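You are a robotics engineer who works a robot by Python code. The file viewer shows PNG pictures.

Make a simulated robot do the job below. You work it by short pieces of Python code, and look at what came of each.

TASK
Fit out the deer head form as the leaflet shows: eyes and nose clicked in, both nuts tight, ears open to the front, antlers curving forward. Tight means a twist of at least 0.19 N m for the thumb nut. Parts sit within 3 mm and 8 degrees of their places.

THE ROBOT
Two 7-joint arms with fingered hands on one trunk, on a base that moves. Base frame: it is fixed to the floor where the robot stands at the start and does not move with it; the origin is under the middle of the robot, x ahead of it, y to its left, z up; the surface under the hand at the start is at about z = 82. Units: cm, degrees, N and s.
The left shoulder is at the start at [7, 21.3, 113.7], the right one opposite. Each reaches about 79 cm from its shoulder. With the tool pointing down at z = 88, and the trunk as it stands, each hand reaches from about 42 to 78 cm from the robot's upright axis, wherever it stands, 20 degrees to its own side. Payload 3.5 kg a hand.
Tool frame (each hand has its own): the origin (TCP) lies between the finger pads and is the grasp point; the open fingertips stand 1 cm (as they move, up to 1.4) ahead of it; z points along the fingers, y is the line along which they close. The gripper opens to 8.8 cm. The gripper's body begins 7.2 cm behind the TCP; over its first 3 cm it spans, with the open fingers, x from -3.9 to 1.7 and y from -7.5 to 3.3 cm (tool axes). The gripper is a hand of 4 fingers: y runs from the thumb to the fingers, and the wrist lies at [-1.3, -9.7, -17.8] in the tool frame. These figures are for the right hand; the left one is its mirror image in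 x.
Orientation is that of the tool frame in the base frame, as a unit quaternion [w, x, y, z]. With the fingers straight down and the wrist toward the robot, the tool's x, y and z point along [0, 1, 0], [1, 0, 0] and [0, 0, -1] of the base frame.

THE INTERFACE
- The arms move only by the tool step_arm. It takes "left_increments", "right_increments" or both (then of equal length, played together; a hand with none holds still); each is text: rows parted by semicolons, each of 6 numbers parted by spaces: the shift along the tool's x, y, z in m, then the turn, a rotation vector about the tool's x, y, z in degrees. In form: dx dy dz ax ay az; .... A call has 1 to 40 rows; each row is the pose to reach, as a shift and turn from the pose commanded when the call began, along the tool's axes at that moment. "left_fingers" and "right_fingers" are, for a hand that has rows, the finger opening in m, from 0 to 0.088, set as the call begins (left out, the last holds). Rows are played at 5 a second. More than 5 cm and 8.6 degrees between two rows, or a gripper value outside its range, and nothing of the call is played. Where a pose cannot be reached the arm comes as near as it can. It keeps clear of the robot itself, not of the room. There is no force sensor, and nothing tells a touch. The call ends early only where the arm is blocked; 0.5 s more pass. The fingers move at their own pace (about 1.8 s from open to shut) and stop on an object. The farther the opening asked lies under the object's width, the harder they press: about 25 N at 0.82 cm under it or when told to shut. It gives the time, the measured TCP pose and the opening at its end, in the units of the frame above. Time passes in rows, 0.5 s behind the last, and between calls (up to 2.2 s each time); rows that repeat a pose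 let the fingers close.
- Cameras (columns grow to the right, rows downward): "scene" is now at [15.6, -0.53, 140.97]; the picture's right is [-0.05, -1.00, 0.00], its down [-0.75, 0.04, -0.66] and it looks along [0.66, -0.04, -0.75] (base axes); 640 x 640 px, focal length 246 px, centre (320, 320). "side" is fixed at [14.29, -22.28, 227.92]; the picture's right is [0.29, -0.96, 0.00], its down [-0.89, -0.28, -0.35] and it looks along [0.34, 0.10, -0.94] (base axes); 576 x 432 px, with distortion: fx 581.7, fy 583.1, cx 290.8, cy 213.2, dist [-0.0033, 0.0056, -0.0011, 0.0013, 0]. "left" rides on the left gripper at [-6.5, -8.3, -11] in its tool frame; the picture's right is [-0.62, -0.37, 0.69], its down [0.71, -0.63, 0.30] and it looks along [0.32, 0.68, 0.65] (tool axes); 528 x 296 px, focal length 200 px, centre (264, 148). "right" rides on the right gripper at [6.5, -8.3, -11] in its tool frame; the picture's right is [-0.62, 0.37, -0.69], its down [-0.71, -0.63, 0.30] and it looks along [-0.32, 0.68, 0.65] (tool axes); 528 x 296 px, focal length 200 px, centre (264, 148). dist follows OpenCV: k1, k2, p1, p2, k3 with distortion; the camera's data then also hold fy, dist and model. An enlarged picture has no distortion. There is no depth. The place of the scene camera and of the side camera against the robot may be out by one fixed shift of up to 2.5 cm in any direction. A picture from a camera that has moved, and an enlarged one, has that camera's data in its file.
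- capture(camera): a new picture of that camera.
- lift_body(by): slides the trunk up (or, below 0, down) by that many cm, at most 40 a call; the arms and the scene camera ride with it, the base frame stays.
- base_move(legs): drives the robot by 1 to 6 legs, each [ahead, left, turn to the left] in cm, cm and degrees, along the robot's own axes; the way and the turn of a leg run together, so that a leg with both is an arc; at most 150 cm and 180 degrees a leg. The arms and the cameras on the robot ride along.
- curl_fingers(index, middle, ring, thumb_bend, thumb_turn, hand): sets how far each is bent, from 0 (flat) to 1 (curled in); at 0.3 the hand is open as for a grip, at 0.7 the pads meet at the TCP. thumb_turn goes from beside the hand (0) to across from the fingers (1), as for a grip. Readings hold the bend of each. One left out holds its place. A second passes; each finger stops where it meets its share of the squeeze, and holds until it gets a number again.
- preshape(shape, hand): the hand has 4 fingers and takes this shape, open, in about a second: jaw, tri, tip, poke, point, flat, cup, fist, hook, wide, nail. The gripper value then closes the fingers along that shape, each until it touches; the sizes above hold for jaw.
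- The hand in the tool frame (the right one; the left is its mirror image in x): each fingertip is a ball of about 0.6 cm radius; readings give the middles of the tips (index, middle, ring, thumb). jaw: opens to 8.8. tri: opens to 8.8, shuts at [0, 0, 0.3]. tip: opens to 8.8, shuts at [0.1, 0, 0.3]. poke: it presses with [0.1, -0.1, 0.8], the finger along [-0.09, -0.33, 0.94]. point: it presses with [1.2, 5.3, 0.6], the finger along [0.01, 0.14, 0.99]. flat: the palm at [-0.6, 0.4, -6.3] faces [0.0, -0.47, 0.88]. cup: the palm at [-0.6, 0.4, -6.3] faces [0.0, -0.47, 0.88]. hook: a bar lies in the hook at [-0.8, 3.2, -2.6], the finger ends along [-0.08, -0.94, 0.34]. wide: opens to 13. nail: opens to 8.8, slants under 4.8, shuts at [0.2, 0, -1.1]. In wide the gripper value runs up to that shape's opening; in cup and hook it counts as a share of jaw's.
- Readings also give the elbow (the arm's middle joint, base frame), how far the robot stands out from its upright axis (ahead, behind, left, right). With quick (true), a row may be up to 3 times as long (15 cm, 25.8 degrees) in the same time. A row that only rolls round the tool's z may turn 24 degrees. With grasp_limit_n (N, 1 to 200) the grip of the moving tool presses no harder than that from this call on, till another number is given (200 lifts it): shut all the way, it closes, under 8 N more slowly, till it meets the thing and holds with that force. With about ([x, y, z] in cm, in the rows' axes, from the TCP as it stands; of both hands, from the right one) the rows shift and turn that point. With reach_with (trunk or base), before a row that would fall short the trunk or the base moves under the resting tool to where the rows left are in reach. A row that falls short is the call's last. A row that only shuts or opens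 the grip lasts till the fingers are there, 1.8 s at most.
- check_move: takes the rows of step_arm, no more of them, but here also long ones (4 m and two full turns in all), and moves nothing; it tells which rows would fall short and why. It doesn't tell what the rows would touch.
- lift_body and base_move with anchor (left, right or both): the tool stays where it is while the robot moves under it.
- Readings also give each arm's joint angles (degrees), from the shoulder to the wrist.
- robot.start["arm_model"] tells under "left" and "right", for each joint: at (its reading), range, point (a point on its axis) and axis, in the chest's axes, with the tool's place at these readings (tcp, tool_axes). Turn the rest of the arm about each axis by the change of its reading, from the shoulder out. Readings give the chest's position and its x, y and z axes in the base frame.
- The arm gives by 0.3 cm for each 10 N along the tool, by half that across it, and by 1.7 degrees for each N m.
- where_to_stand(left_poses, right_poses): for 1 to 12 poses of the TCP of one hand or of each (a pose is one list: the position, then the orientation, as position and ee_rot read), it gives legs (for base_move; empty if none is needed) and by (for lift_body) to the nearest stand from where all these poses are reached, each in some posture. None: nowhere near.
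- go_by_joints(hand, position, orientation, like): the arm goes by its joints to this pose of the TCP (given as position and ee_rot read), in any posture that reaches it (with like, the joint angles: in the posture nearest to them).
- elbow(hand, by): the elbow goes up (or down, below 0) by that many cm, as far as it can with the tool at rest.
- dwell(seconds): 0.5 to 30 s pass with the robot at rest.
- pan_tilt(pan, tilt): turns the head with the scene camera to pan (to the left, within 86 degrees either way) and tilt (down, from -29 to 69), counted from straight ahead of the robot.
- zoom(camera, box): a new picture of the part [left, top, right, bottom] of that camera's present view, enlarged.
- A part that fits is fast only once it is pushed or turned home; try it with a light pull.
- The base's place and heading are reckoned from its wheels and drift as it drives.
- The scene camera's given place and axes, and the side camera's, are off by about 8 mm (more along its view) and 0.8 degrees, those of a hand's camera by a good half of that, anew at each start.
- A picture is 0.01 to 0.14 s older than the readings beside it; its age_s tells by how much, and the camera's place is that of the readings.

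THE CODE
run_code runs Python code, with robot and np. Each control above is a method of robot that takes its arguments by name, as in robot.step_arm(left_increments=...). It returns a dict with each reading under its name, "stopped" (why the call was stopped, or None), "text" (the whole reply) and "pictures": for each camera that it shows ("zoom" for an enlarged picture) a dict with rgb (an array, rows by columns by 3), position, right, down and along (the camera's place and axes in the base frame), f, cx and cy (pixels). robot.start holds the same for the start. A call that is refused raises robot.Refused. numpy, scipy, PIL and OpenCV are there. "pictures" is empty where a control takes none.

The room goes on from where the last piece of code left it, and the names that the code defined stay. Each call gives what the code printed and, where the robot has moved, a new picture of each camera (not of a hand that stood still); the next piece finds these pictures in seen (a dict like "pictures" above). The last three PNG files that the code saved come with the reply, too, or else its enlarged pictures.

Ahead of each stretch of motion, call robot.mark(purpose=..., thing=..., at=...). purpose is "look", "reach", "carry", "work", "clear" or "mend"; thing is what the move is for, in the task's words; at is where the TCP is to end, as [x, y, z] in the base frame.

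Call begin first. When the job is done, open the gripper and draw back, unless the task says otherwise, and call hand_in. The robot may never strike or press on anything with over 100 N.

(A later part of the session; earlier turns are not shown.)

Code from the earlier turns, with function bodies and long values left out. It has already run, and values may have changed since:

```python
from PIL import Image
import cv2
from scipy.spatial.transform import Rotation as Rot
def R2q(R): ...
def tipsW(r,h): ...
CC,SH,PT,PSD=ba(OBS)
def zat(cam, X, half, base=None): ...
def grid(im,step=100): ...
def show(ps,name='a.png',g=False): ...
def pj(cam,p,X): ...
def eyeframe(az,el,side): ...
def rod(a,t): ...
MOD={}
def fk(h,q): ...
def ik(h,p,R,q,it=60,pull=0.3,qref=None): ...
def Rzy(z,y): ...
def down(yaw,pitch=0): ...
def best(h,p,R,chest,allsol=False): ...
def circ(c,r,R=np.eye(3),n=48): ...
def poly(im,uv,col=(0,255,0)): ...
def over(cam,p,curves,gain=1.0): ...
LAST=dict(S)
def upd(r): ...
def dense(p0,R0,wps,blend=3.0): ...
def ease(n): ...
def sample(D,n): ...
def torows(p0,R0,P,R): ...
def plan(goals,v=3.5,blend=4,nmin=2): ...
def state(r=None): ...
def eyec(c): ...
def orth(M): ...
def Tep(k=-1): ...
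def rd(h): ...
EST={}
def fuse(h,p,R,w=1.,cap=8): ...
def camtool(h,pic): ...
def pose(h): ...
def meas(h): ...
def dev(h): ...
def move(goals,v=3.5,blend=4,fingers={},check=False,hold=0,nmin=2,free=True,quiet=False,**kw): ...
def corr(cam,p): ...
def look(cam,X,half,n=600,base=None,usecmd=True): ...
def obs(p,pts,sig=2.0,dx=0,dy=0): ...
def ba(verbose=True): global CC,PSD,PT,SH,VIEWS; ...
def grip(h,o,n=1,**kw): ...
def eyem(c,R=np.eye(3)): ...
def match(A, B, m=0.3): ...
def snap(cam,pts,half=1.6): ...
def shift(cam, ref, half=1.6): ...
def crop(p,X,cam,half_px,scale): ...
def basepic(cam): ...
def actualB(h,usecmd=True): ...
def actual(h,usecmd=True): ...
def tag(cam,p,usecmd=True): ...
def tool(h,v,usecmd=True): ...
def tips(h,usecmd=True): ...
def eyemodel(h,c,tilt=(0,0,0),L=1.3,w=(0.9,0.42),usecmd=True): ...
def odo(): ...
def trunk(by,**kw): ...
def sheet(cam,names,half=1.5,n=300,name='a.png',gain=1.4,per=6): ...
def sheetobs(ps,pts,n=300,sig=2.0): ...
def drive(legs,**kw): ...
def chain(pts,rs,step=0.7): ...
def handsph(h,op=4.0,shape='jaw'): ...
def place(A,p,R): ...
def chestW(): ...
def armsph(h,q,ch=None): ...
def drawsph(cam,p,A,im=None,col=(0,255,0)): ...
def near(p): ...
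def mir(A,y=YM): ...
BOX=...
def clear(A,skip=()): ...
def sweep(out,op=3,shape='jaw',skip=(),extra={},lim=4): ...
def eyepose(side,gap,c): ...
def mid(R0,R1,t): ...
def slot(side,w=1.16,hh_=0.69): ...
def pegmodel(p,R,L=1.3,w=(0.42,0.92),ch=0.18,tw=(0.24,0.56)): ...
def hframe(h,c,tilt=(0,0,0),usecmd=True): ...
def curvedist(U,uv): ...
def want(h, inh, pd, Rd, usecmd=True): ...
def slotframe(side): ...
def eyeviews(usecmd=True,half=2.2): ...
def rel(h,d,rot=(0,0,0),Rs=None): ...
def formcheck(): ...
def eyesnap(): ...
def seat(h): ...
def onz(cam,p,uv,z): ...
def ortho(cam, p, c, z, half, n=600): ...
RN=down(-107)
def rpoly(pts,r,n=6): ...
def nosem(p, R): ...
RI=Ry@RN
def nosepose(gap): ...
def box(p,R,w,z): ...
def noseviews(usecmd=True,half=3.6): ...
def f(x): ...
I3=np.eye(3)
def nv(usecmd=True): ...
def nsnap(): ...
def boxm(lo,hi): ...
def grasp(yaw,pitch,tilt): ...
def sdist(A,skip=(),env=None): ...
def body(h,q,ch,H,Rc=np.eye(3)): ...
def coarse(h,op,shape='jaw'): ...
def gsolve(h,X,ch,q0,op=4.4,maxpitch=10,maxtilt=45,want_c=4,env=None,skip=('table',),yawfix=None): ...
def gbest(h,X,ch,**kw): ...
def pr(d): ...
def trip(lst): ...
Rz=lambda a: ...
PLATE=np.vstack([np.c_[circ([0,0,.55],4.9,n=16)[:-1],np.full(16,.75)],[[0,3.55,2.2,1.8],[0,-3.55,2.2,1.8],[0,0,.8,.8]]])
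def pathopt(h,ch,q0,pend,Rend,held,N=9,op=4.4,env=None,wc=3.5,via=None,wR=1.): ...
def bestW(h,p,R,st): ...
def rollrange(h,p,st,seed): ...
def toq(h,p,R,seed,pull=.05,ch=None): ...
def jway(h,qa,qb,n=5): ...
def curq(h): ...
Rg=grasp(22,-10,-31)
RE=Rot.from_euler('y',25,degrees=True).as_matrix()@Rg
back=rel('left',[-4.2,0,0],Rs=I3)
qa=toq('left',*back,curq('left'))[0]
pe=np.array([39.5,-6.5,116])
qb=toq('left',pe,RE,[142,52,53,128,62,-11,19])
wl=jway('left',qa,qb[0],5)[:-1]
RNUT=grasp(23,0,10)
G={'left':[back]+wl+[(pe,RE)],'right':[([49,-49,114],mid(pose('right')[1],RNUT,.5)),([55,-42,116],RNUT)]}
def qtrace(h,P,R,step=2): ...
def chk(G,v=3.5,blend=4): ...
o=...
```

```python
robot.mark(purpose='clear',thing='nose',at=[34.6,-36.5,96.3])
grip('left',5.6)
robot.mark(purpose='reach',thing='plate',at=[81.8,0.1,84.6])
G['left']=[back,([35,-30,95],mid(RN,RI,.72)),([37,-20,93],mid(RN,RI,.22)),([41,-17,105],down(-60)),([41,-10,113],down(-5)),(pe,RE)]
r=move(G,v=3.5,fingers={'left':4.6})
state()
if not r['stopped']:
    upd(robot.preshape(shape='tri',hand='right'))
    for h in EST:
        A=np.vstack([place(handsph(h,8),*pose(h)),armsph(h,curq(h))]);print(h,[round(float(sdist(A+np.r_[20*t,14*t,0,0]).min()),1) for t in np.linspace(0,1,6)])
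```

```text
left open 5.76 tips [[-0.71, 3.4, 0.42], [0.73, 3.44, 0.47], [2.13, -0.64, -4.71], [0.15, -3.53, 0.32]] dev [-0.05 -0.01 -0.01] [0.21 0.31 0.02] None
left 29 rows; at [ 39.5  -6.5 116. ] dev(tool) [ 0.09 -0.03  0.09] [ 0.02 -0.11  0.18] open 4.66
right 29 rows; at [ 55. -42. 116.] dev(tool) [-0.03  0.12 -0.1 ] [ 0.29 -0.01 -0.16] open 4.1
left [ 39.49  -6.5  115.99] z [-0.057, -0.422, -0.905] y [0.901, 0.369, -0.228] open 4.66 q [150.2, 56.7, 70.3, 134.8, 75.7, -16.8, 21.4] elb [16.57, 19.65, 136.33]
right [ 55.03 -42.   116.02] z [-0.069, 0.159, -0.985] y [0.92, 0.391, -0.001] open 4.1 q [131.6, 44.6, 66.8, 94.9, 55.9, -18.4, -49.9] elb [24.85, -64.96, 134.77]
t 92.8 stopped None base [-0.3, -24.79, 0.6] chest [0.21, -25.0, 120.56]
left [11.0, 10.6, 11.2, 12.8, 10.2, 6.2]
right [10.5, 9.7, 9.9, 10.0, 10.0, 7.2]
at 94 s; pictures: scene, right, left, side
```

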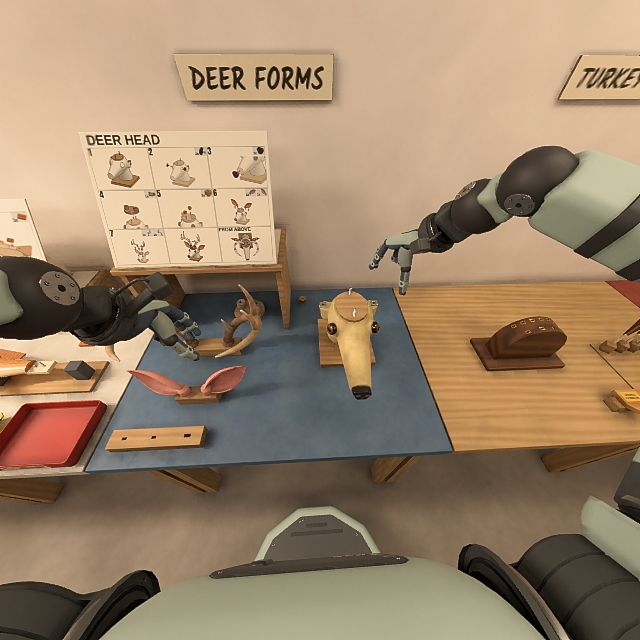

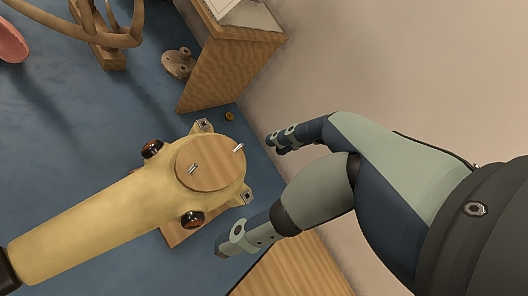

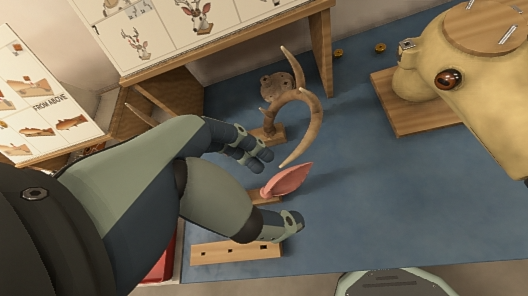

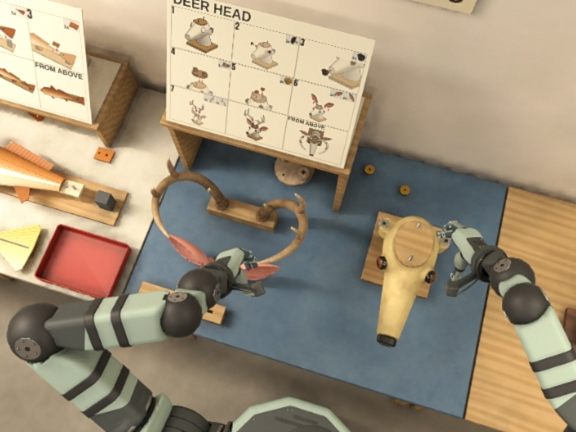

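```python
a=look('left',[74,-10,98],20,600);b=look('right',[76,-14,98],20,600);c=look('scene',[72,-12,98],20,600)
m=[boxm(*BOX['shelf']),boxm(*BOX['legR'])]
show([over(p['cam'],p,m,1.5) for p in(a,b,c)],'b.png');SHV=(a,b,c)
robot.mark(purpose='reach',thing='plate',at=[81.8,0.1,84.6])
drive([[20.2,13.8,-0.5]])
ps=sheet('scene',['hole1','rackFR','earL','earR','studF_top','studB_top','arackFL','arackFR','plS1','plS2','nut1','nut2'],half=1.8)
```

```text
base [20.14, -11.4, -0.4]
at 108 s; pictures: scene, right, left, side, b.png, a.png
```

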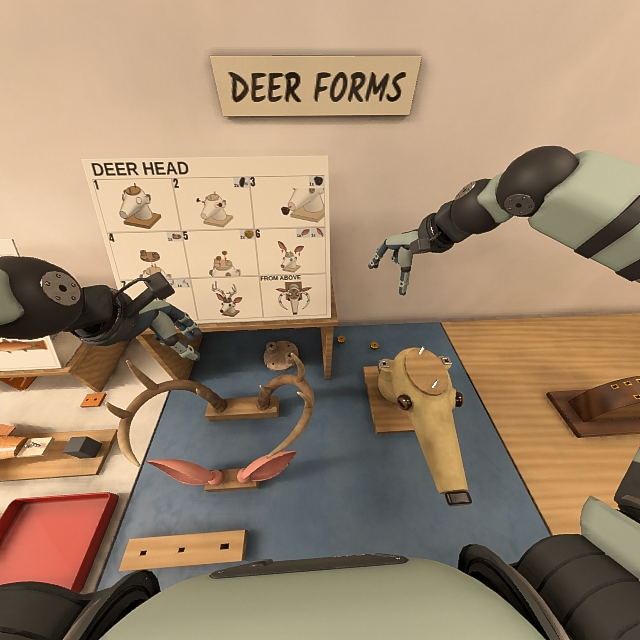

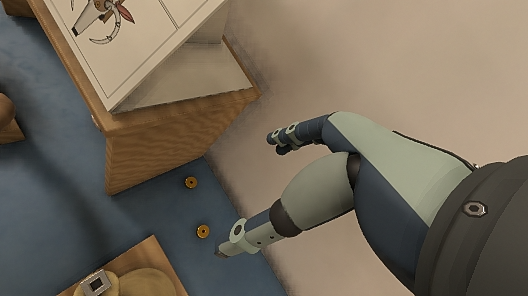

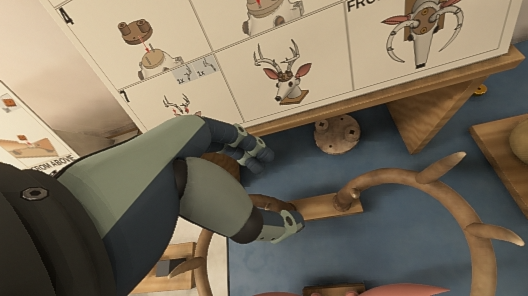

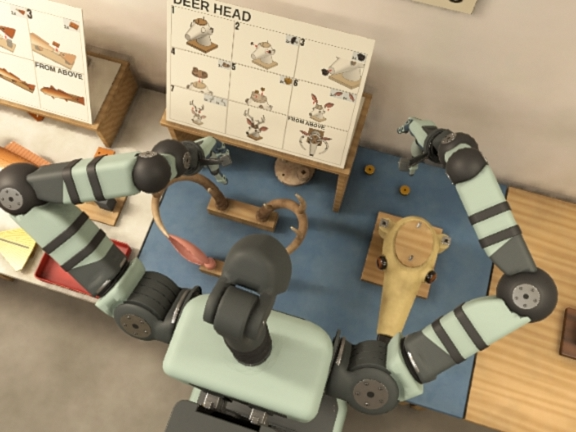

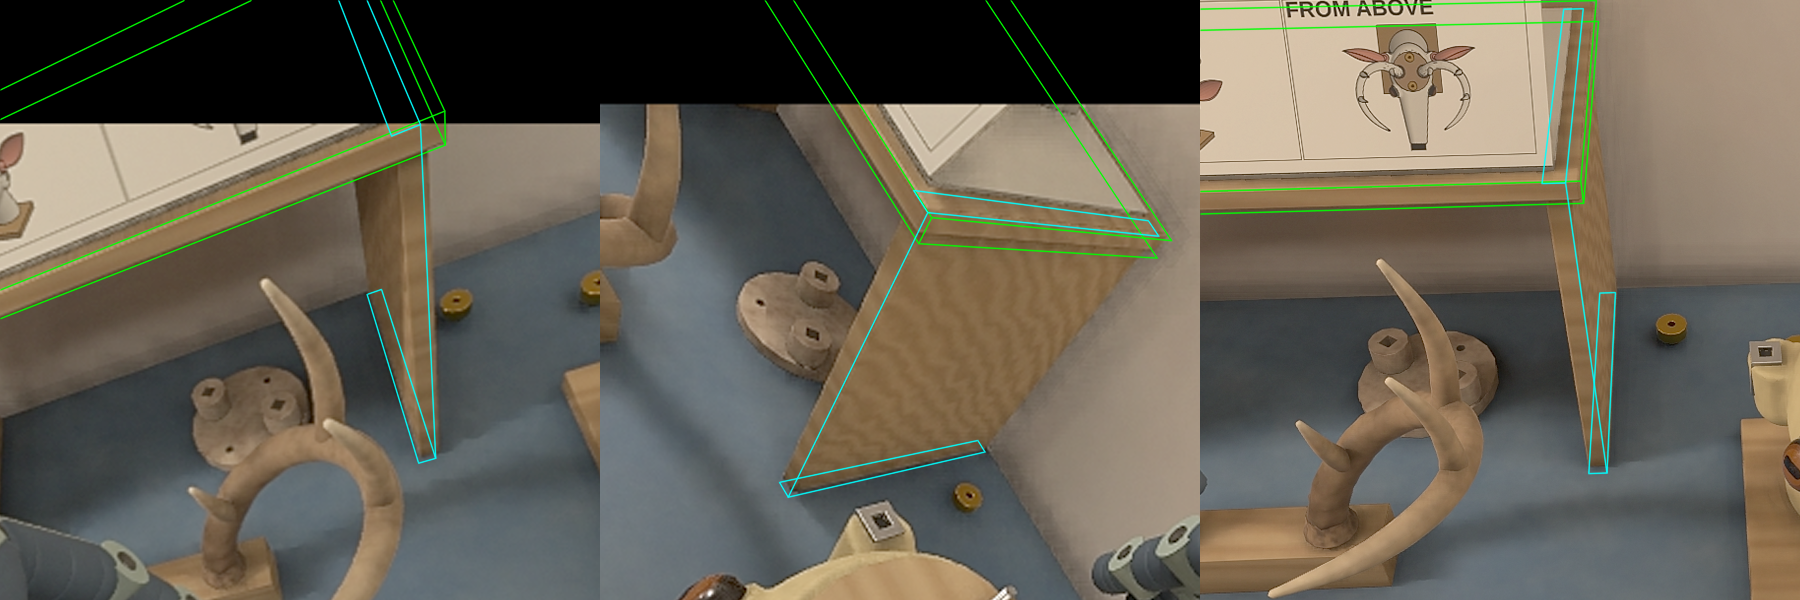

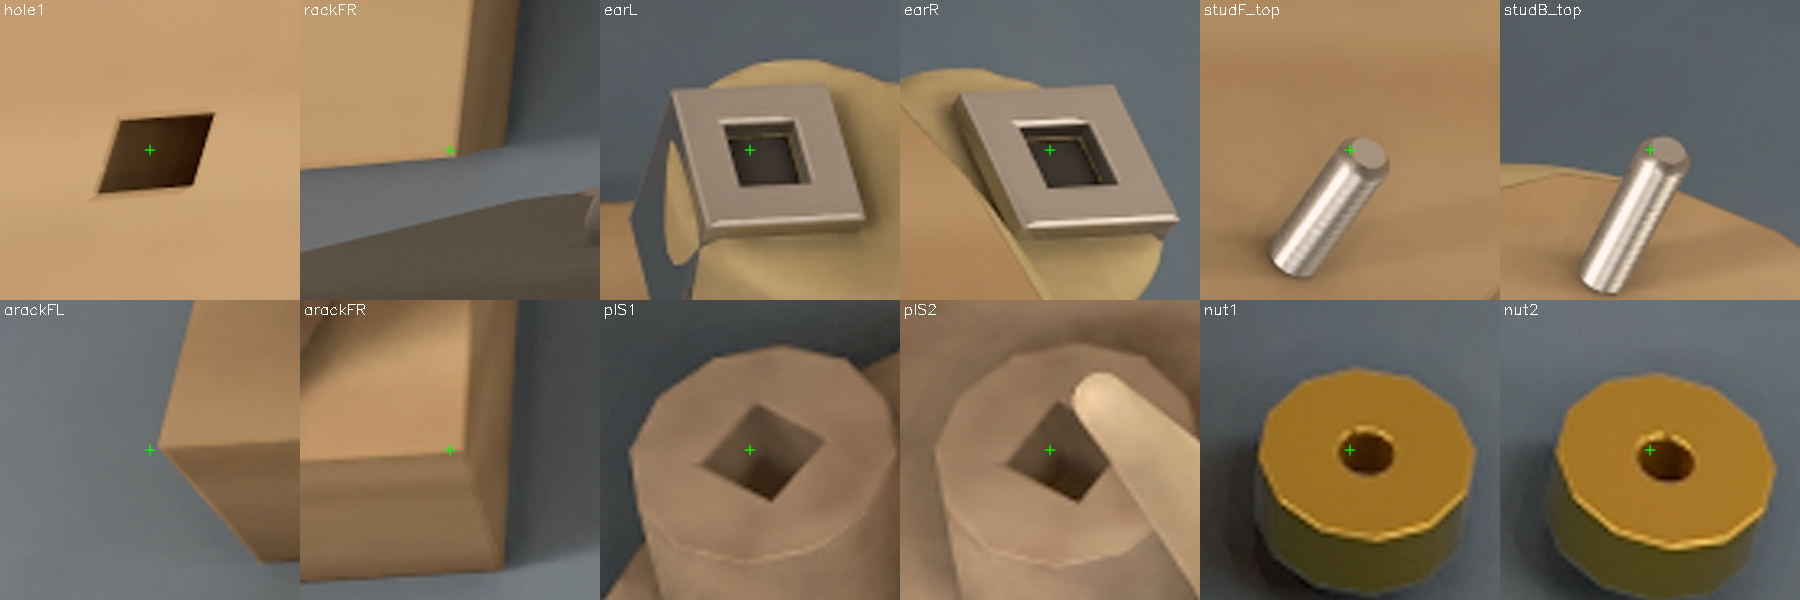

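```python
sheetobs(ps,dict(hole1=(154,154),rackFR=(456,156),earL=(765,152),earR=(1063,153),studF_top=(1368,155),studB_top=(1667,151),arackFL=(158,447),arackFR=(466,451),plS1=(761,451),plS2=(1067,451),nut1=(1366,452),nut2=(1665,458)),sig=2)
ba(False)
def sheets(lst,half=1.5,n=300,name='a.png',per=6,gain=1.5):
    out={};ims=[]
    for cam,k in lst:
        p=look(cam,PT[k],half,n);out[(cam,k)]=p;im=over(cam,p,[PT[k]],gain);cv2.putText(im,cam+' '+k,(3,14),0,.5,(255,255,255),1);ims.append(im)
    while len(ims)%per and len(ims)>per: ims.append(np.zeros_like(ims[0]))
    Image.fromarray(np.vstack([np.hstack(ims[i:i+per]) for i in range(0,len(ims),per)])).save(name);return list(out.items())
def sobs(S_,uvs,n=300,sig=2.5):
    for ((cam,k),p),uv in zip(S_,uvs):
        if uv is not None: obs(p,{k:(uv[0]%n,uv[1]%n)},sig)
SS=sheets([('left',k) for k in('plS1','plS2','plH1','plH2','arackFR')]+[('right',k) for k in('nut1','nut2','earL')]+[('scene',k) for k in('plH1','plH2','antRt1','antLt1')])
```

```text
rms 0.57 stand [ 0.32 -0.02 -0.01] [0.09 0.12 0.11]
  out arackFL ('left', 0) [-2.96 -0.68]
  out baseFL ('left', 8.4) [-3.93 -0.16]
at 115 s; pictures: a.png
```

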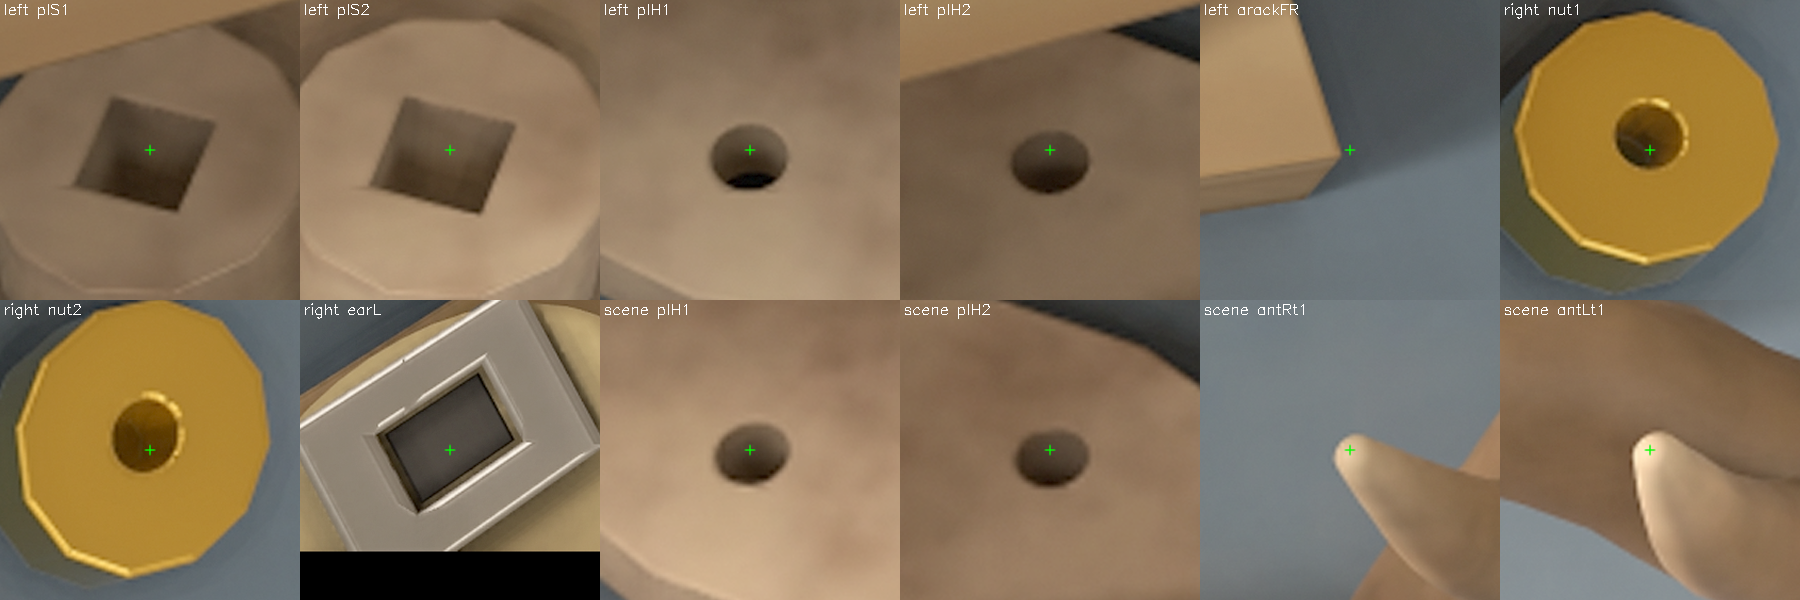

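```python
sobs(SS,[(145,154),(443,155),(749,157),(1050,162),(1341,155),(1649,136),(145,435),(449,437),(752,454),(1052,458)])
ba(False)
for n in('plS1','plS2','plH1','plH2','nut1','nut2','studF_top','studB_top'): print(n,PT[n],PSD[n])
print(np.linalg.norm(PT['plS1']-PT['plS2']),np.linalg.norm(PT['plH1']-PT['plH2']))
PC=(PT['plS1']+PT['plS2']+PT['plH1']+PT['plH2'])/4;PLC=np.r_[PC[:2],81.95];PYAW=np.degrees(np.arctan2(*(PT['plH2']-PT['plH1'])[[1,0]]))
CH,Rc=chestW();print(CH,pose('left')[0],pose('right')[0])
Rg=grasp(23,-10,-32);XG=PT['plS1']-[0,0,1.05];pg=XG-Rg[:,2]*.3
qg=ik('left',pg-CH,Rg,[96,17,29,87,1,41,4],30,pull=.05)[0]
PW=place(PLATE,PLC,Rz(PYAW));held=np.c_[(PW[:,:3]-pg)@Rg,PW[:,3]]
WP,QP=pathopt('left',CH,qg,np.array([59.5,7,111.]),RE,held,N=8,via=[(np.array([73,8,93.]),Rg),(np.array([65,8,101.]),RE)])
G={'left':[WP[i] for i in(7,6,5,4,3,2)]+[(pg+[-1.8,1.8,3.6],Rg)]}
o=chk(G,2.5,3);sweep(o,4.6);qtrace('left',*o['left'])
pn=PT['nut1']-[0,0,.5]-RNUT[:,2]*.3
G2={'right':[([83,-25,100],RNUT),(pn+[0,0,4],RNUT),(pn,RNUT)]};o=chk(G2,2.5,3);sweep(o,3.8);qtrace('right',*o['right'],3)
```

```text
rms 0.56 stand [ 0.31 -0.09 -0.01] [0.07 0.1  0.09]
  out arackFL ('left', 0) [-3.07 -0.68]
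  out baseFL ('left', 8.4) [-3.97 -0.18]
plS1 [81.9  -0.03 85.37] [0.11 0.07 0.12]
plS2 [77.84 -6.   85.37] [0.1  0.06 0.12]
plH1 [76.6  -0.76 83.08] [0.1  0.06 0.14]
plH2 [83.24 -5.27 83.08] [0.12 0.07 0.14]
nut1 [ 84.79 -22.76  83.62] [0.12 0.08 0.12]
nut2 [ 81.66 -33.23  83.63] [0.12 0.09 0.13]
studF_top [ 56.71 -36.62 105.34] [0.08 0.06 0.05]
studB_top [ 64.71 -36.61 105.34] [0.09 0.07 0.06]
7.216155508036241 8.030294790846417
[ 20.84 -11.7  120.5 ] [ 60.12   6.56 115.99] [ 75.27 -29.11 116.02]
[81.8  0.1 84.6] [0. 0. 0.] [97. 18. 29. 90.  2. 42.  3.] elb [ 56.  18. 122.] shelf 2.7
[79.1  2.8 87.7] [2. 1. 4.] [104.  24.  32. 102.  12.  46.   7.] elb [ 55.  20. 125.] antL 3.4
[76.4  5.5 90.7] [9. 3. 3.] [112.  28.  32. 111.  24.  47.   8.] elb [ 53.  22. 128.] shelf 3.1
[73.6  7.7 93.3] [7. 6. 6.] [118.  35.  34. 119.  33.  46.  13.] elb [ 51.  25. 130.] antR 3.0
[70.3  8.9 95.9] [-10.  14.  15.] [123.  49.  37. 126.  37.  35.  23.] elb [ 46.  31. 130.] antL 2.9
[66.9  8.8 98.6] [-21.  23.  19.] [129.  59.  41. 131.  44.  22.  31.] elb [ 42.  34. 130.] antL 3.0
[ 64.    8.1 102.1] [-17.  31.  11.] [136.  61.  45. 131.  52.   5.  26.] elb [ 40.  34. 131.] shelf 3.1
[ 61.7   7.6 106.2] [-8. 35.  2.] [143.  57.  50. 130.  59.  -9.  20.] elb [ 40.  33. 134.] shelf 3.5
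[ 59.9   7.  110.7] [ 0. 31. -4.] [151.  55.  55. 134.  65. -14.  18.] elb [ 38.  33. 136.] shelf 6.1
22 rows: every row is in reach
left joint margin 9 last q [ 96.  35.  44. 100.   6.  44. -14.] err 0.0 {'antL': (0.9, 21), 'shelf': (2.9, 12)}
arm-arm 27.6
1 [ 60.   7. 115.] [149.  57.  69. 134.  75. -16.  21.] 0.0 [ 38.  33. 136.]
3 [ 61.   7. 111.] [143.  59.  64. 133.  71. -12.  21.] 0.0 [ 39.  33. 134.]
5 [ 62.   8. 106.] [136.  61.  60. 131.  66.  -7.  20.] 0.0 [ 40.  34. 131.]
7 [ 63.   8. 103.] [130.  64.  57. 131.  60.   3.  24.] 0.0 [ 40.  35. 129.]
9 [ 66.   9. 100.] [124.  65.  55. 131.  54.  16.  28.] 0.0 [ 41.  35. 127.]
11 [68.  9. 98.] [118.  61.  53. 129.  49.  28.  27.] 0.0 [ 43.  34. 127.]
13 [70.  9. 96.] [114.  55.  51. 126.  46.  37.  20.] 0.0 [ 46.  32. 126.]
15 [72.  8. 95.] [111.  50.  50. 123.  44.  43.  13.] 0.0 [ 48.  31. 126.]
17 [74.  8. 93.] [108.  45.  49. 119.  40.  48.   5.] 0.0 [ 50.  29. 126.]
19 [77.  5. 91.] [102.  39.  47. 111.  27.  50.  -5.] 0.0 [ 52.  26. 124.]
21 [79.  2. 89.] [ 97.  36.  45. 102.   9.  45. -13.] 0.0 [ 53.  25. 122.]
16 rows: every row is in reach
right joint margin 30 last q [ 86.  20.  57.  58.  20.  -7. -60.] err 0.0 {'form': (1.3, 15), 'table': (0.3, 15), 'shelf': (2.2, 10), 'legR': (2.1, 13), 'wall': (1.8, 13), 'leaflet': (3.7, 10), 'ftop': (2.8, 15)}
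arm-arm 27.6
1 [ 76. -29. 115.] [130.  44.  66.  94.  54. -18. -50.] 0.0 [ 46. -52. 135.]
4 [ 79. -27. 109.] [121.  40.  64.  90.  47. -13. -51.] 0.0 [ 49. -50. 132.]
7 [ 82. -26. 103.] [112.  34.  62.  83.  39. -10. -54.] 0.0 [ 52. -48. 129.]
10 [ 84. -24.  96.] [103.  29.  60.  75.  32.  -7. -56.] 0.0 [ 54. -45. 125.]
13 [ 85. -23.  89.] [ 93.  24.  58.  66.  25.  -6. -58.] 0.0 [ 55. -43. 120.]
16 [ 85. -23.  83.] [ 86.  20.  57.  58.  20.  -7. -60.] 0.0 [ 56. -41. 117.]
at 118 s; pictures: scene, side
```

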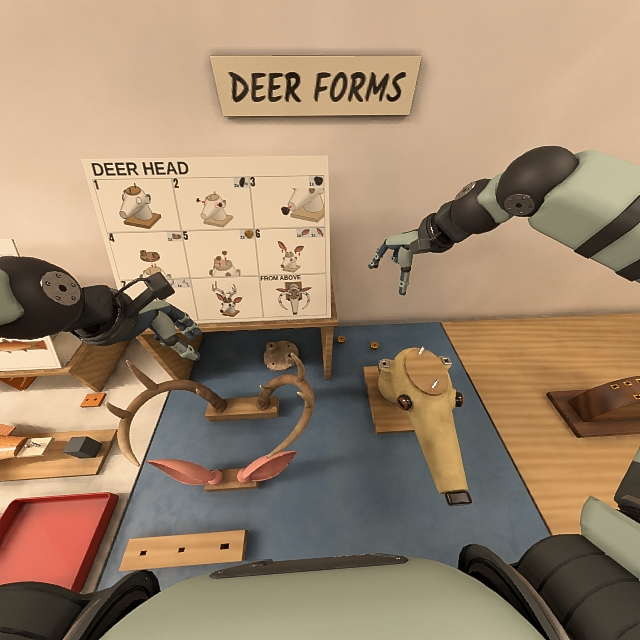

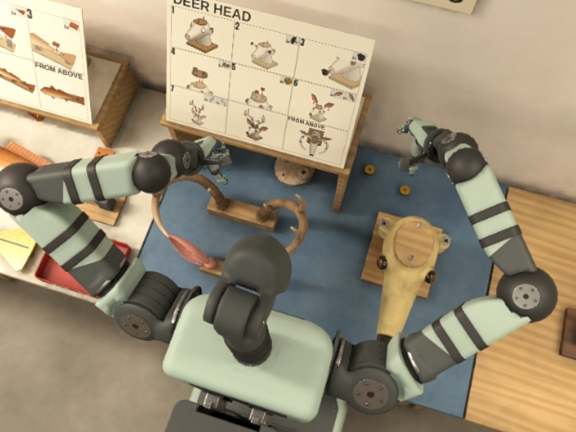

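```python
def swivel(h,q,by):
    p,R,pts,_=fk(h,q);z0=pts[3][2];q=np.array(q,float);lo,hi=MOD[h]['rng'].T
    for i in range(200):
        t,Rt,pts,axs=fk(h,q)
        if (pts[3][2]-z0-by)*np.sign(by)>=0: break
        J=np.vstack([np.cross(axs,t-pts).T/20,axs.T]);n=np.linalg.svd(J)[2][-1]
        dz=fk(h,q+n)[2][3][2]-pts[3][2]
        if abs(dz)<0.01: break
        qn=ik(h,p,R,q+n*np.sign(dz*by)*1.5,3,pull=0)[0]
        if np.minimum(qn-lo,hi-qn).min()<2: break
        q=qn
    return q,fk(h,q)[2][3][2]-z0
def withq(h,q,fn):
    old=LAST[h+'_joint angles'];LAST[h+'_joint angles']=list(q)
    try: return fn()
    finally: LAST[h+'_joint angles']=old
GL={'left':[WP[i] for i in(7,6,5,4,3,2)]+[(pg+[-1.8,1.8,3.6],Rg),(pg+[0,0,2.2],Rg),(pg,Rg)]}
for h,g,op in(('left',GL,4.6),('right',G2,3.8)):
    o,_=plan(g,2.5,2)
    for by in(3,6,9,12):
        q,d=swivel(h,curq(h),by);print(by,round(d,1),np.round(q));withq(h,q,lambda:sweep(o,op,skip=('table',)))
```

```text
3 3.1 [164.  52.  51. 135.  64. -18.  22.]
left joint margin 9 last q [ 91.  27.  42.  90.   3.  42. -10.] err 0.0 {'antR': (3.4, 23), 'antL': (1.2, 23), 'shelf': (2.4, 21)}
arm-arm 27.0
6 4.0 [168.  50.  46. 135.  60. -19.  23.]
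left joint margin 6 last q [ 92.  27.  41.  90.   3.  42. -10.] err 0.0 {'antR': (3.4, 23), 'antL': (1.3, 23), 'shelf': (2.4, 21)}
arm-arm 27.0
9 4.0 [168.  50.  46. 135.  60. -19.  23.]
left joint margin 6 last q [ 92.  27.  41.  90.   3.  42. -10.] err 0.0 {'antR': (3.4, 23), 'antL': (1.3, 23), 'shelf': (2.4, 21)}
arm-arm 27.0
12 4.0 [168.  50.  46. 135.  60. -19.  23.]
left joint margin 6 last q [ 92.  27.  41.  90.   3.  42. -10.] err 0.0 {'antR': (3.4, 23), 'antL': (1.3, 23), 'shelf': (2.4, 21)}
arm-arm 27.0
3 3.2 [142.  41.  50.  97.  43. -23. -44.]
right joint margin 31 last q [ 89.  18.  49.  59.  14.  -8. -53.] err 0.0 {'form': (1.6, 15), 'shelf': (2.2, 10), 'legR': (2.1, 13), 'wall': (1.8, 13), 'leaflet': (3.7, 10), 'ftop': (2.9, 15)}
arm-arm 27.6
6 6.0 [149.  35.  35.  98.  28. -26. -37.]
right joint margin 24 last q [ 91.  16.  40.  59.   8.  -9. -46.] err 0.0 {'form': (1.8, 15), 'shelf': (2.2, 10), 'legR': (2.1, 13), 'wall': (1.8, 13), 'leaflet': (3.7, 10), 'ftop': (3.0, 15)}
arm-arm 27.6
9 9.1 [155.  25.  18. 100.   9. -28. -27.]
right joint margin 17 last q [ 94.  11.  27.  59.  -1. -10. -35.] err 0.0 {'form': (2.2, 15), 'shelf': (2.2, 10), 'legR': (2.1, 13), 'wall': (1.8, 13), 'leaflet': (3.7, 10), 'ftop': (3.1, 15)}
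arm-arm 27.6
12 11.4 [157.   7.  -6.  99. -25. -27. -11.]
right joint margin 15 last q [ 97.   4.   9.  58. -15.  -8. -19.] err 0.0 {'form': (2.8, 15), 'shelf': (2.2, 10), 'legR': (2.1, 13), 'wall': (1.8, 13), 'leaflet': (3.7, 10), 'ftop': (3.3, 15)}
arm-arm 27.6
at 118 s; pictures: none, as the robot has not moved
```

```python
G={'left':[WP[i] for i in(7,6,5,4,3)],'right':[([82.5,-26,103],RNUT),([83.8,-24.2,94],RNUT)]}
o=chk(G,2.5,2.5);sweep(o,4.6)
move(G,v=2.5,blend=2.5,fingers={'left':4.5,'right':3.8})
state()
def now(ops=(4.6,3.8),skip=('table',)):
    for h,op in zip(('left','right'),ops):
        A=np.vstack([place(handsph(h,op),*pose(h)),armsph(h,curq(h))]);print(h,{k:round(float(v),1) for k,v in clear(A,skip).items() if v<5})
now()
```

```text
18 rows: every row is in reach
left joint margin 9 last q [108.  45.  49. 119.  41.  48.   5.] err 0.0 {'antL': (2.9, 12), 'shelf': (2.9, 11)}
right joint margin 29 last q [100.  28.  59.  73.  30.  -7. -56.] err 0.0 {'shelf': (2.5, 17), 'legR': (3.5, 17), 'wall': (2.6, 17), 'leaflet': (3.8, 16)}
arm-arm 21.3
left 18 rows; at [73.64  7.74 93.35] dev(tool) [-0.06  0.03  0.19] [-0.22 -0.22 -0.17] open 4.62
right 18 rows; at [ 83.8 -24.2  94. ] dev(tool) [0.13 0.03 0.04] [ 0.42  0.19 -0.05] open 3.73
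left [73.66  7.71 93.31] z [0.295, -0.282, -0.913] y [0.875, 0.465, 0.139] open 4.62 q [108.7, 44.5, 49.2, 120.2, 41.7, 49.3, 6.5] elb [49.24, 28.61, 126.01]
right [ 83.79 -24.17  94.  ] z [-0.07, 0.16, -0.985] y [0.92, 0.391, -0.002] open 3.73 q [100.9, 29.3, 60.0, 75.1, 30.9, -6.3, -56.5] elb [53.86, -45.29, 124.28]
t 124.9 stopped None base [20.14, -11.4, -0.4] chest [20.8, -11.65, 120.43]
left {'antL': 3.2, 'shelf': 3.3}
right {'shelf': 2.5, 'legR': 3.5, 'wall': 2.8, 'leaflet': 3.8}
at 125 s; pictures: scene, right, left, side
```

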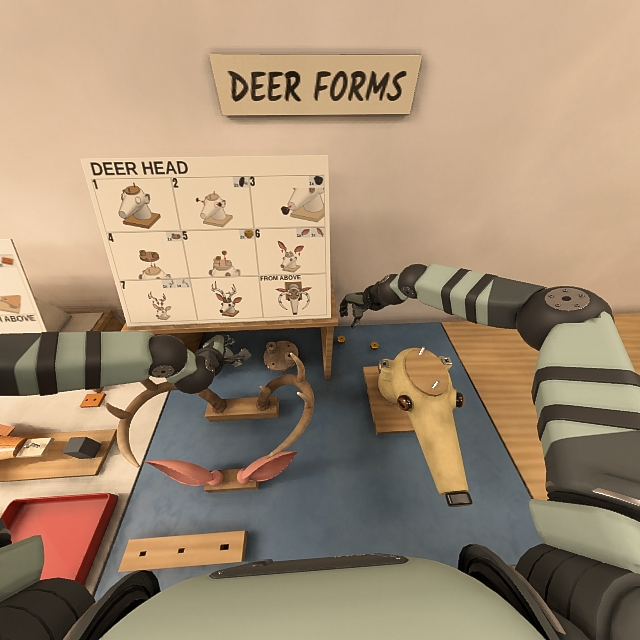

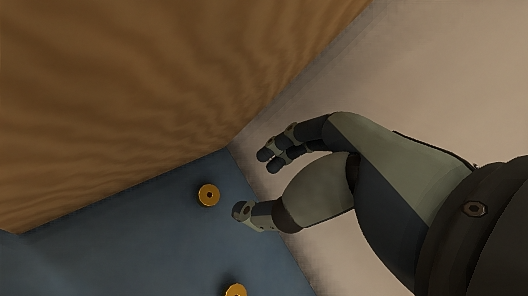

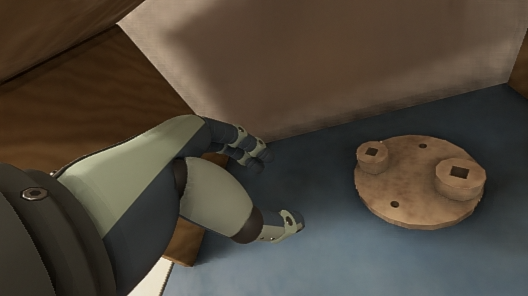

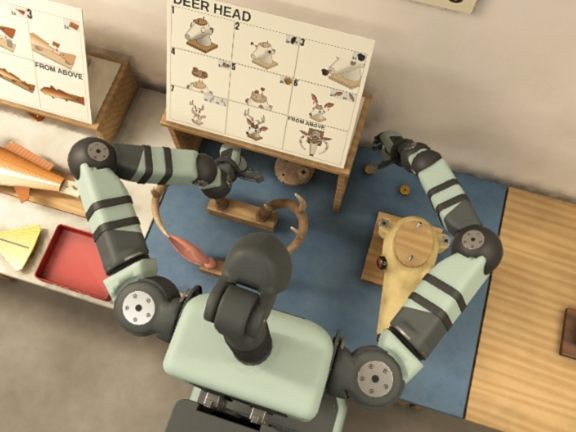

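```python
SS=sheets([('left',k) for k in('plS1','plS2','plH1','plH2')]+[('right',k) for k in('nut1','nut2')],gain=1.9)
GL={'left':[WP[2],(pg+[-1.8,1.8,3.8],Rg),(pg+[0,0,2.4],Rg),(pg,Rg)]}
G2={'right':[(pn+[0,0,4],RNUT),(pn,RNUT)]}
for h,g,op in(('left',GL,4.6),('right',G2,3.8)):
    o,_=plan(g,1.5,1.5)
    for by in(3,5,7,9):
        q,d=swivel(h,curq(h),by);print(by,round(d,1),np.round(q));withq(h,q,lambda:sweep(o,op,skip=('table',)))
```

```text
3 3.0 [116.  38.  38. 121.  36.  48.  12.]
left joint margin 25 last q [94. 25. 37. 91.  3. 43. -6.] err 0.0 {'antR': (3.4, 11), 'antL': (1.9, 11), 'shelf': (2.1, 9), 'leaflet': (3.9, 8)}
arm-arm 16.8
5 5.2 [120.  33.  31. 121.  32.  46.  16.]
left joint margin 25 last q [96. 21. 32. 91.  2. 42. -0.] err 0.0 {'antR': (3.4, 11), 'antL': (3.0, 2), 'shelf': (1.9, 9), 'leaflet': (3.7, 8)}
arm-arm 16.8
7 7.1 [123.  26.  24. 121.  27.  45.  21.]
left joint margin 24 last q [99. 17. 27. 91.  2. 42.  5.] err 0.0 {'antR': (3.4, 11), 'antL': (3.0, 2), 'shelf': (1.8, 9), 'leaflet': (3.6, 8)}
arm-arm 16.8
9 9.0 [126.  17.  16. 121.  20.  44.  27.]
left joint margin 24 last q [101.  13.  21.  91.   1.  42.  12.] err 0.0 {'antR': (3.4, 11), 'antL': (3.0, 2), 'shelf': (1.7, 9), 'leaflet': (3.4, 8)}
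arm-arm 16.8
3 3.2 [109.  24.  42.  77.  18. -10. -45.]
right joint margin 40 last q [ 91.  17.  42.  60.  10.  -9. -48.] err 0.0 {'form': (1.8, 8), 'shelf': (2.4, 0), 'legR': (2.1, 5), 'wall': (1.8, 5), 'leaflet': (3.8, 0), 'ftop': (3.1, 8)}
arm-arm 20.8
5 5.0 [113.  19.  30.  77.   7. -11. -36.]
right joint margin 36 last q [ 94.  13.  32.  61.   2.  -9. -39.] err 0.0 {'form': (2.1, 8), 'shelf': (2.4, 0), 'legR': (2.1, 5), 'wall': (1.8, 5), 'leaflet': (3.8, 0), 'ftop': (3.2, 8)}
arm-arm 20.8
7 7.0 [117.   8.  10.  77. -12. -11. -20.]
right joint margin 29 last q [ 97.   6.  15.  60. -11.  -8. -24.] err 0.0 {'form': (2.7, 8), 'shelf': (2.4, 0), 'legR': (2.1, 5), 'wall': (1.8, 5), 'leaflet': (3.8, 0), 'ftop': (3.3, 8)}
arm-arm 20.8
9 7.2 [117.   4.   4.  77. -18. -10. -15.]
right joint margin 27 last q [ 97.   4.  10.  60. -14.  -8. -20.] err 0.0 {'form': (2.9, 8), 'shelf': (2.4, 0), 'legR': (2.1, 5), 'wall': (1.8, 5), 'leaflet': (3.8, 0), 'ftop': (3.4, 8)}
arm-arm 20.8
at 125 s; pictures: a.png
```

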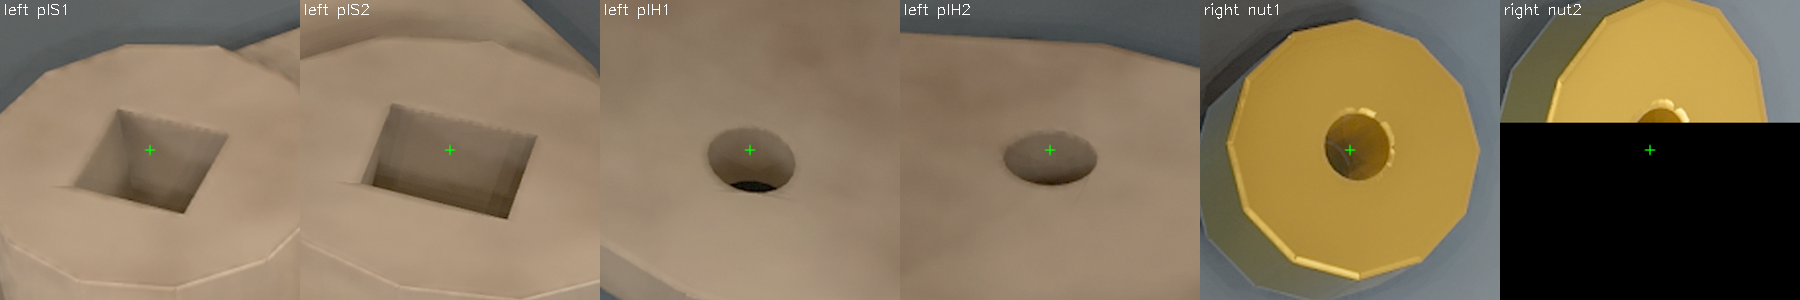

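```python
sobs(SS,[(151.5,160),(449.5,159),(751,159),(1050,157),(1357,146)],sig=3)
ba(False)
for n in('plS1','plS2','plH1','plH2','nut1','nut2'): print(n,PT[n],PSD[n])
PC=(PT['plS1']+PT['plS2']+PT['plH1']+PT['plH2'])/4;PYAW=np.degrees(np.arctan2(*(PT['plH2']-PT['plH1'])[[1,0]]))
upd(robot.elbow(hand='left',by=5.5));upd(robot.elbow(hand='right',by=6));state();print(dev('left'),dev('right'))
XG=PT['plS1']-[0,0,1.05];pg=XG-Rg[:,2]*.3;pn=PT['nut1']-[0,0,.45]-RNUT[:,2]*.3
G={'left':[WP[2],(pg+[-1.5,3.2,3.2],Rg),(pg+[-.4,.9,1.0],Rg),(pg,Rg)],'right':[(pn+[0,0,4],RNUT),(pn+[0,0,.15],RNUT)]}
o=chk(G,1.5,1.5);sweep(o,4.6,skip=('table',))
```

```text
rms 0.55 stand [ 0.32 -0.08 -0.02] [0.07 0.09 0.08]
  out arackFL ('left', 0) [-3.08 -0.69]
  out baseFL ('left', 8.4) [-3.92 -0.17]
plS1 [81.91 -0.02 85.34] [0.1  0.07 0.1 ]
plS2 [77.86 -6.   85.34] [0.09 0.06 0.1 ]
plH1 [76.6  -0.76 83.07] [0.09 0.06 0.12]
plH2 [83.25 -5.27 83.07] [0.11 0.07 0.12]
nut1 [ 84.82 -22.76  83.6 ] [0.12 0.08 0.12]
nut2 [ 81.68 -33.23  83.6 ] [0.12 0.09 0.12]
left [73.67  7.71 93.31] z [0.295, -0.283, -0.913] y [0.875, 0.464, 0.139] open 4.62 q [119.9, 32.3, 30.5, 120.6, 31.4, 46.3, 16.3] elb [50.79, 24.5, 131.12]
right [ 83.8  -24.17  94.  ] z [-0.07, 0.16, -0.985] y [0.92, 0.391, -0.002] open 3.73 q [114.2, 16.6, 25.2, 77.6, 2.4, -11.4, -32.5] elb [54.4, -39.96, 130.0]
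t 127.2 stopped None base [20.14, -11.4, -0.4] chest [20.79, -11.47, 120.55]
(array([0.01, 0.12, 0.18]), array([-0.02, -0.11, -0.22])) (array([ 0.14, -0.  , -0.07]), array([ 0.31,  0.14, -0.04]))
12 rows: every row is in reach
left joint margin 25 last q [96. 21. 32. 91.  2. 43.  0.] err 0.0 {'antR': (3.4, 10), 'antL': (2.1, 7), 'shelf': (2.6, 9)}
right joint margin 35 last q [ 95.  12.  28.  61.  -0.  -9. -36.] err 0.0 {'form': (2.4, 11), 'shelf': (2.4, 1), 'legR': (2.1, 7), 'wall': (1.6, 11), 'leaflet': (3.8, 0), 'ftop': (3.3, 11)}
arm-arm 13.7
at 127 s; pictures: scene, side
```

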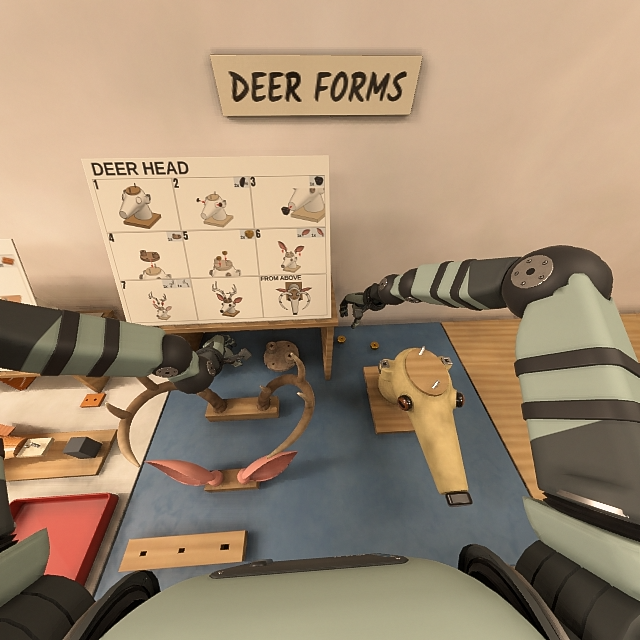

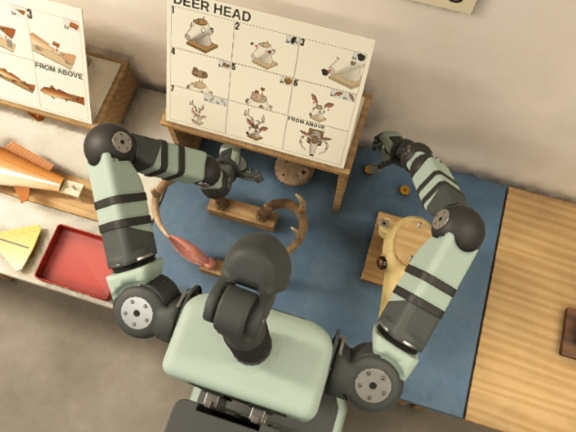

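```python
G['right']=[(pn+[0,0,4],RNUT),(pn+[0,0,.03],RNUT)]
move(G,v=1.5,blend=1.5)
state();now()
S1=PT['plS1'];n1=PT['nut1']
def cyl(c,r,h,R=np.eye(3)): return [circ(c,r,R),circ(c-R[:,2]*h,r,R)]
a=look('left',S1-[0,0,1],4);b=look('scene',S1-[0,0,1],4);c=look('right',n1-[0,0,.5],3.5);d=look('scene',n1-[0,0,.5],3.5)
ml=cyl(S1,1.6,2.27)+list(tips('left')[[0,1,3]]);mr=cyl(n1,1.3,1.05)+list(tips('right')[[0,1,3]])
print(tips('left')-S1,tips('right')-n1)
Image.fromarray(np.hstack([cv2.resize(i,(450,450)) for i in(over('left',a,ml,1.8),over('scene',b,ml,1.8),over('right',c,mr,1.8),over('scene',d,mr,1.8))])).save('a.png')
```

```text
left 12 rows; at [81.8   0.11 84.54] dev(tool) [-0.08  0.02 -0.12] [-0.09 -0.2  -0.01] open 4.51
right 12 rows; at [ 84.84 -22.81  83.47] dev(tool) [ 0.05  0.09 -0.03] [ 0.05  0.02 -0.23] open 3.73
left [81.8   0.11 84.57] z [0.343, -0.431, -0.835] y [0.906, 0.385, 0.174] open 4.51 q [97.8, 19.5, 29.8, 91.6, 2.2, 42.8, 2.3] elb [55.68, 18.26, 121.9]
right [ 84.85 -22.8   83.48] z [-0.068, 0.16, -0.985] y [0.92, 0.391, -0.0] open 3.73 q [95.9, 11.4, 25.2, 61.6, -2.5, -8.7, -33.9] elb [56.61, -37.67, 120.77]
t 130.0 stopped None base [20.14, -11.4, -0.4] chest [20.77, -11.6, 120.46]
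left {'antR': 3.4, 'antL': 3.8, 'shelf': 2.5, 'leaflet': 4.3}
right {'form': 2.5, 'legR': 2.1, 'wall': 1.8, 'ftop': 3.3}
[[ 2.79  0.54 -0.22]
 [ 2.52  1.77 -0.8 ]
 [-2.71  3.66  1.96]
 [-2.6  -1.2  -1.39]] [[ 2.    1.73 -0.37]
 [ 2.58  0.36 -0.64]
 [ 0.6  -2.91  4.03]
 [-2.35 -1.02 -0.43]]
at 130 s; pictures: scene, right, left, side, a.png
```

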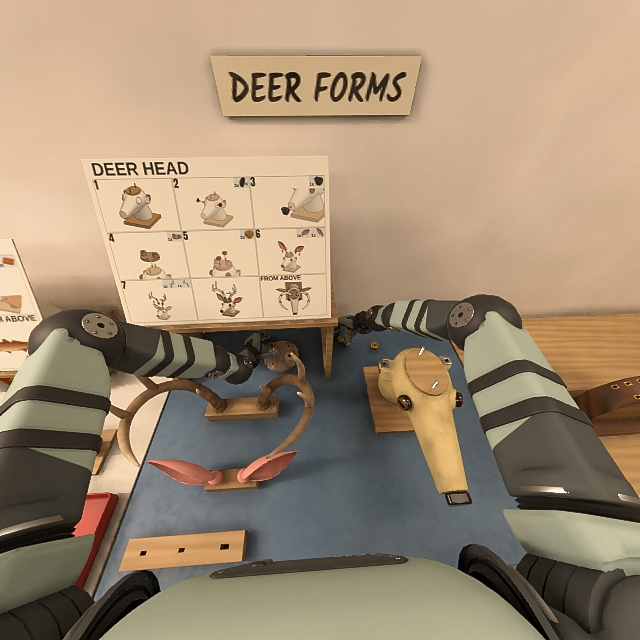

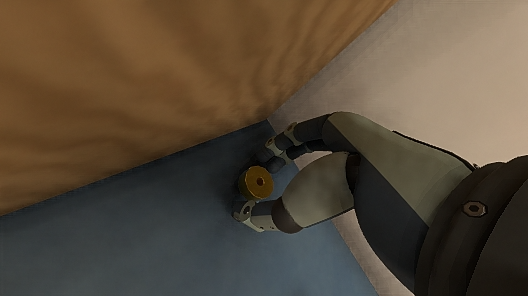

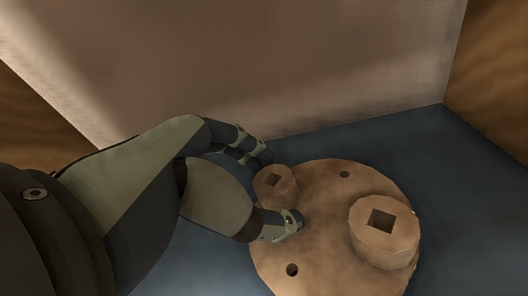

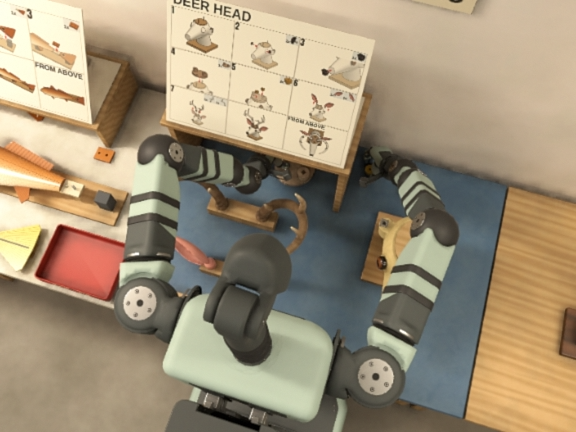

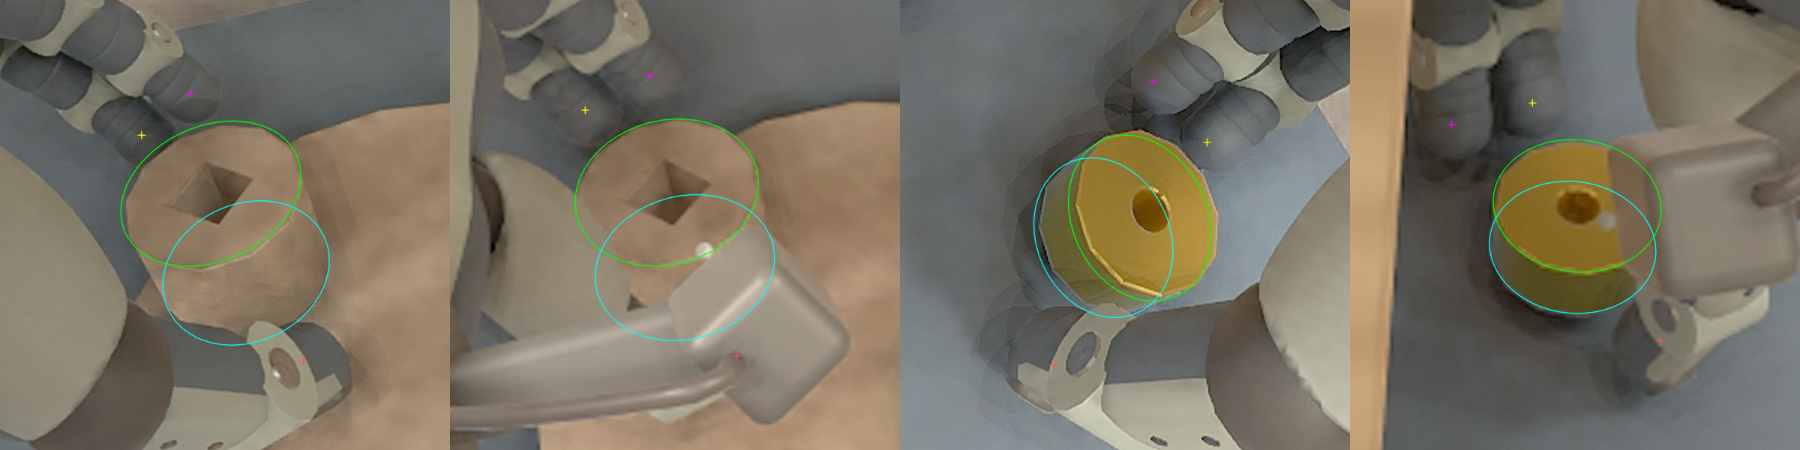

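```python
grip('left',0,n=4,grasp_limit_n=22)
grip('right',0,n=4,grasp_limit_n=10)
def heldsnap(): return [look('left',tool('left',[-2.2,-1.8,.8]),7,500),look('right',tool('right',[0,0,0]),2.6,500)]
H0=heldsnap()
robot.mark(purpose='carry',thing='plate',at=[60.7,-33.1,105.3])
move({'left':[(pg+[-.5,.7,1.3],Rg)],'right':[(pn+[0,0,2],RNUT)]},v=0.6)
H1=heldsnap();print([match(a,b,0.3) for a,b in zip(H0,H1)],LAST['left_fingertips'],LAST['right_fingertips'])
Image.fromarray(np.hstack([cv2.resize(over(p['cam'],p,[],1.8),(450,450)) for p in(H0[0],H1[0],H0[1],H1[1])])).save('a.png')
```

```text
left open 2.29 tips [[-0.73, 1.67, 0.29], [0.67, 1.82, 0.23], [2.09, -0.59, -5.11], [-0.21, -1.88, 0.21]] dev [ 0.01 -0.11  0.13] [ 0.02  0.21 -0.06] None
right open 1.94 tips [[0.78, 1.58, 0.31], [-0.79, 1.45, 0.29], [-2.09, -0.56, -5.29], [0.02, -1.58, 0.28]] dev [ 0.05 -0.01  0.15] [ 0.13 -0.04 -0.17] None
left 5 rows; at [81.3   0.81 85.84] dev(tool) [-0.02  0.05  0.1 ] [ 0.09  0.1  -0.1 ] open 2.1
right 5 rows; at [ 84.84 -22.81  85.44] dev(tool) [-0.04  0.04  0.07] [ 0.14 -0.04 -0.22] open 1.96
[(array([-4.53,  8.06]), 0.8313495516777039), (array([ 0.58, -0.29]), 0.9878195524215698)] [[-0.66, 1.46, 0.27], [0.64, 1.82, 0.23], [2.09, -0.27, -5.49], [0.24, -1.95, 0.2]] [[0.78, 1.58, 0.31], [-0.67, 1.54, 0.3], [-2.06, -0.37, -5.48], [0.02, -1.58, 0.28]]
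at 136 s; pictures: scene, right, left, side, a.png
```

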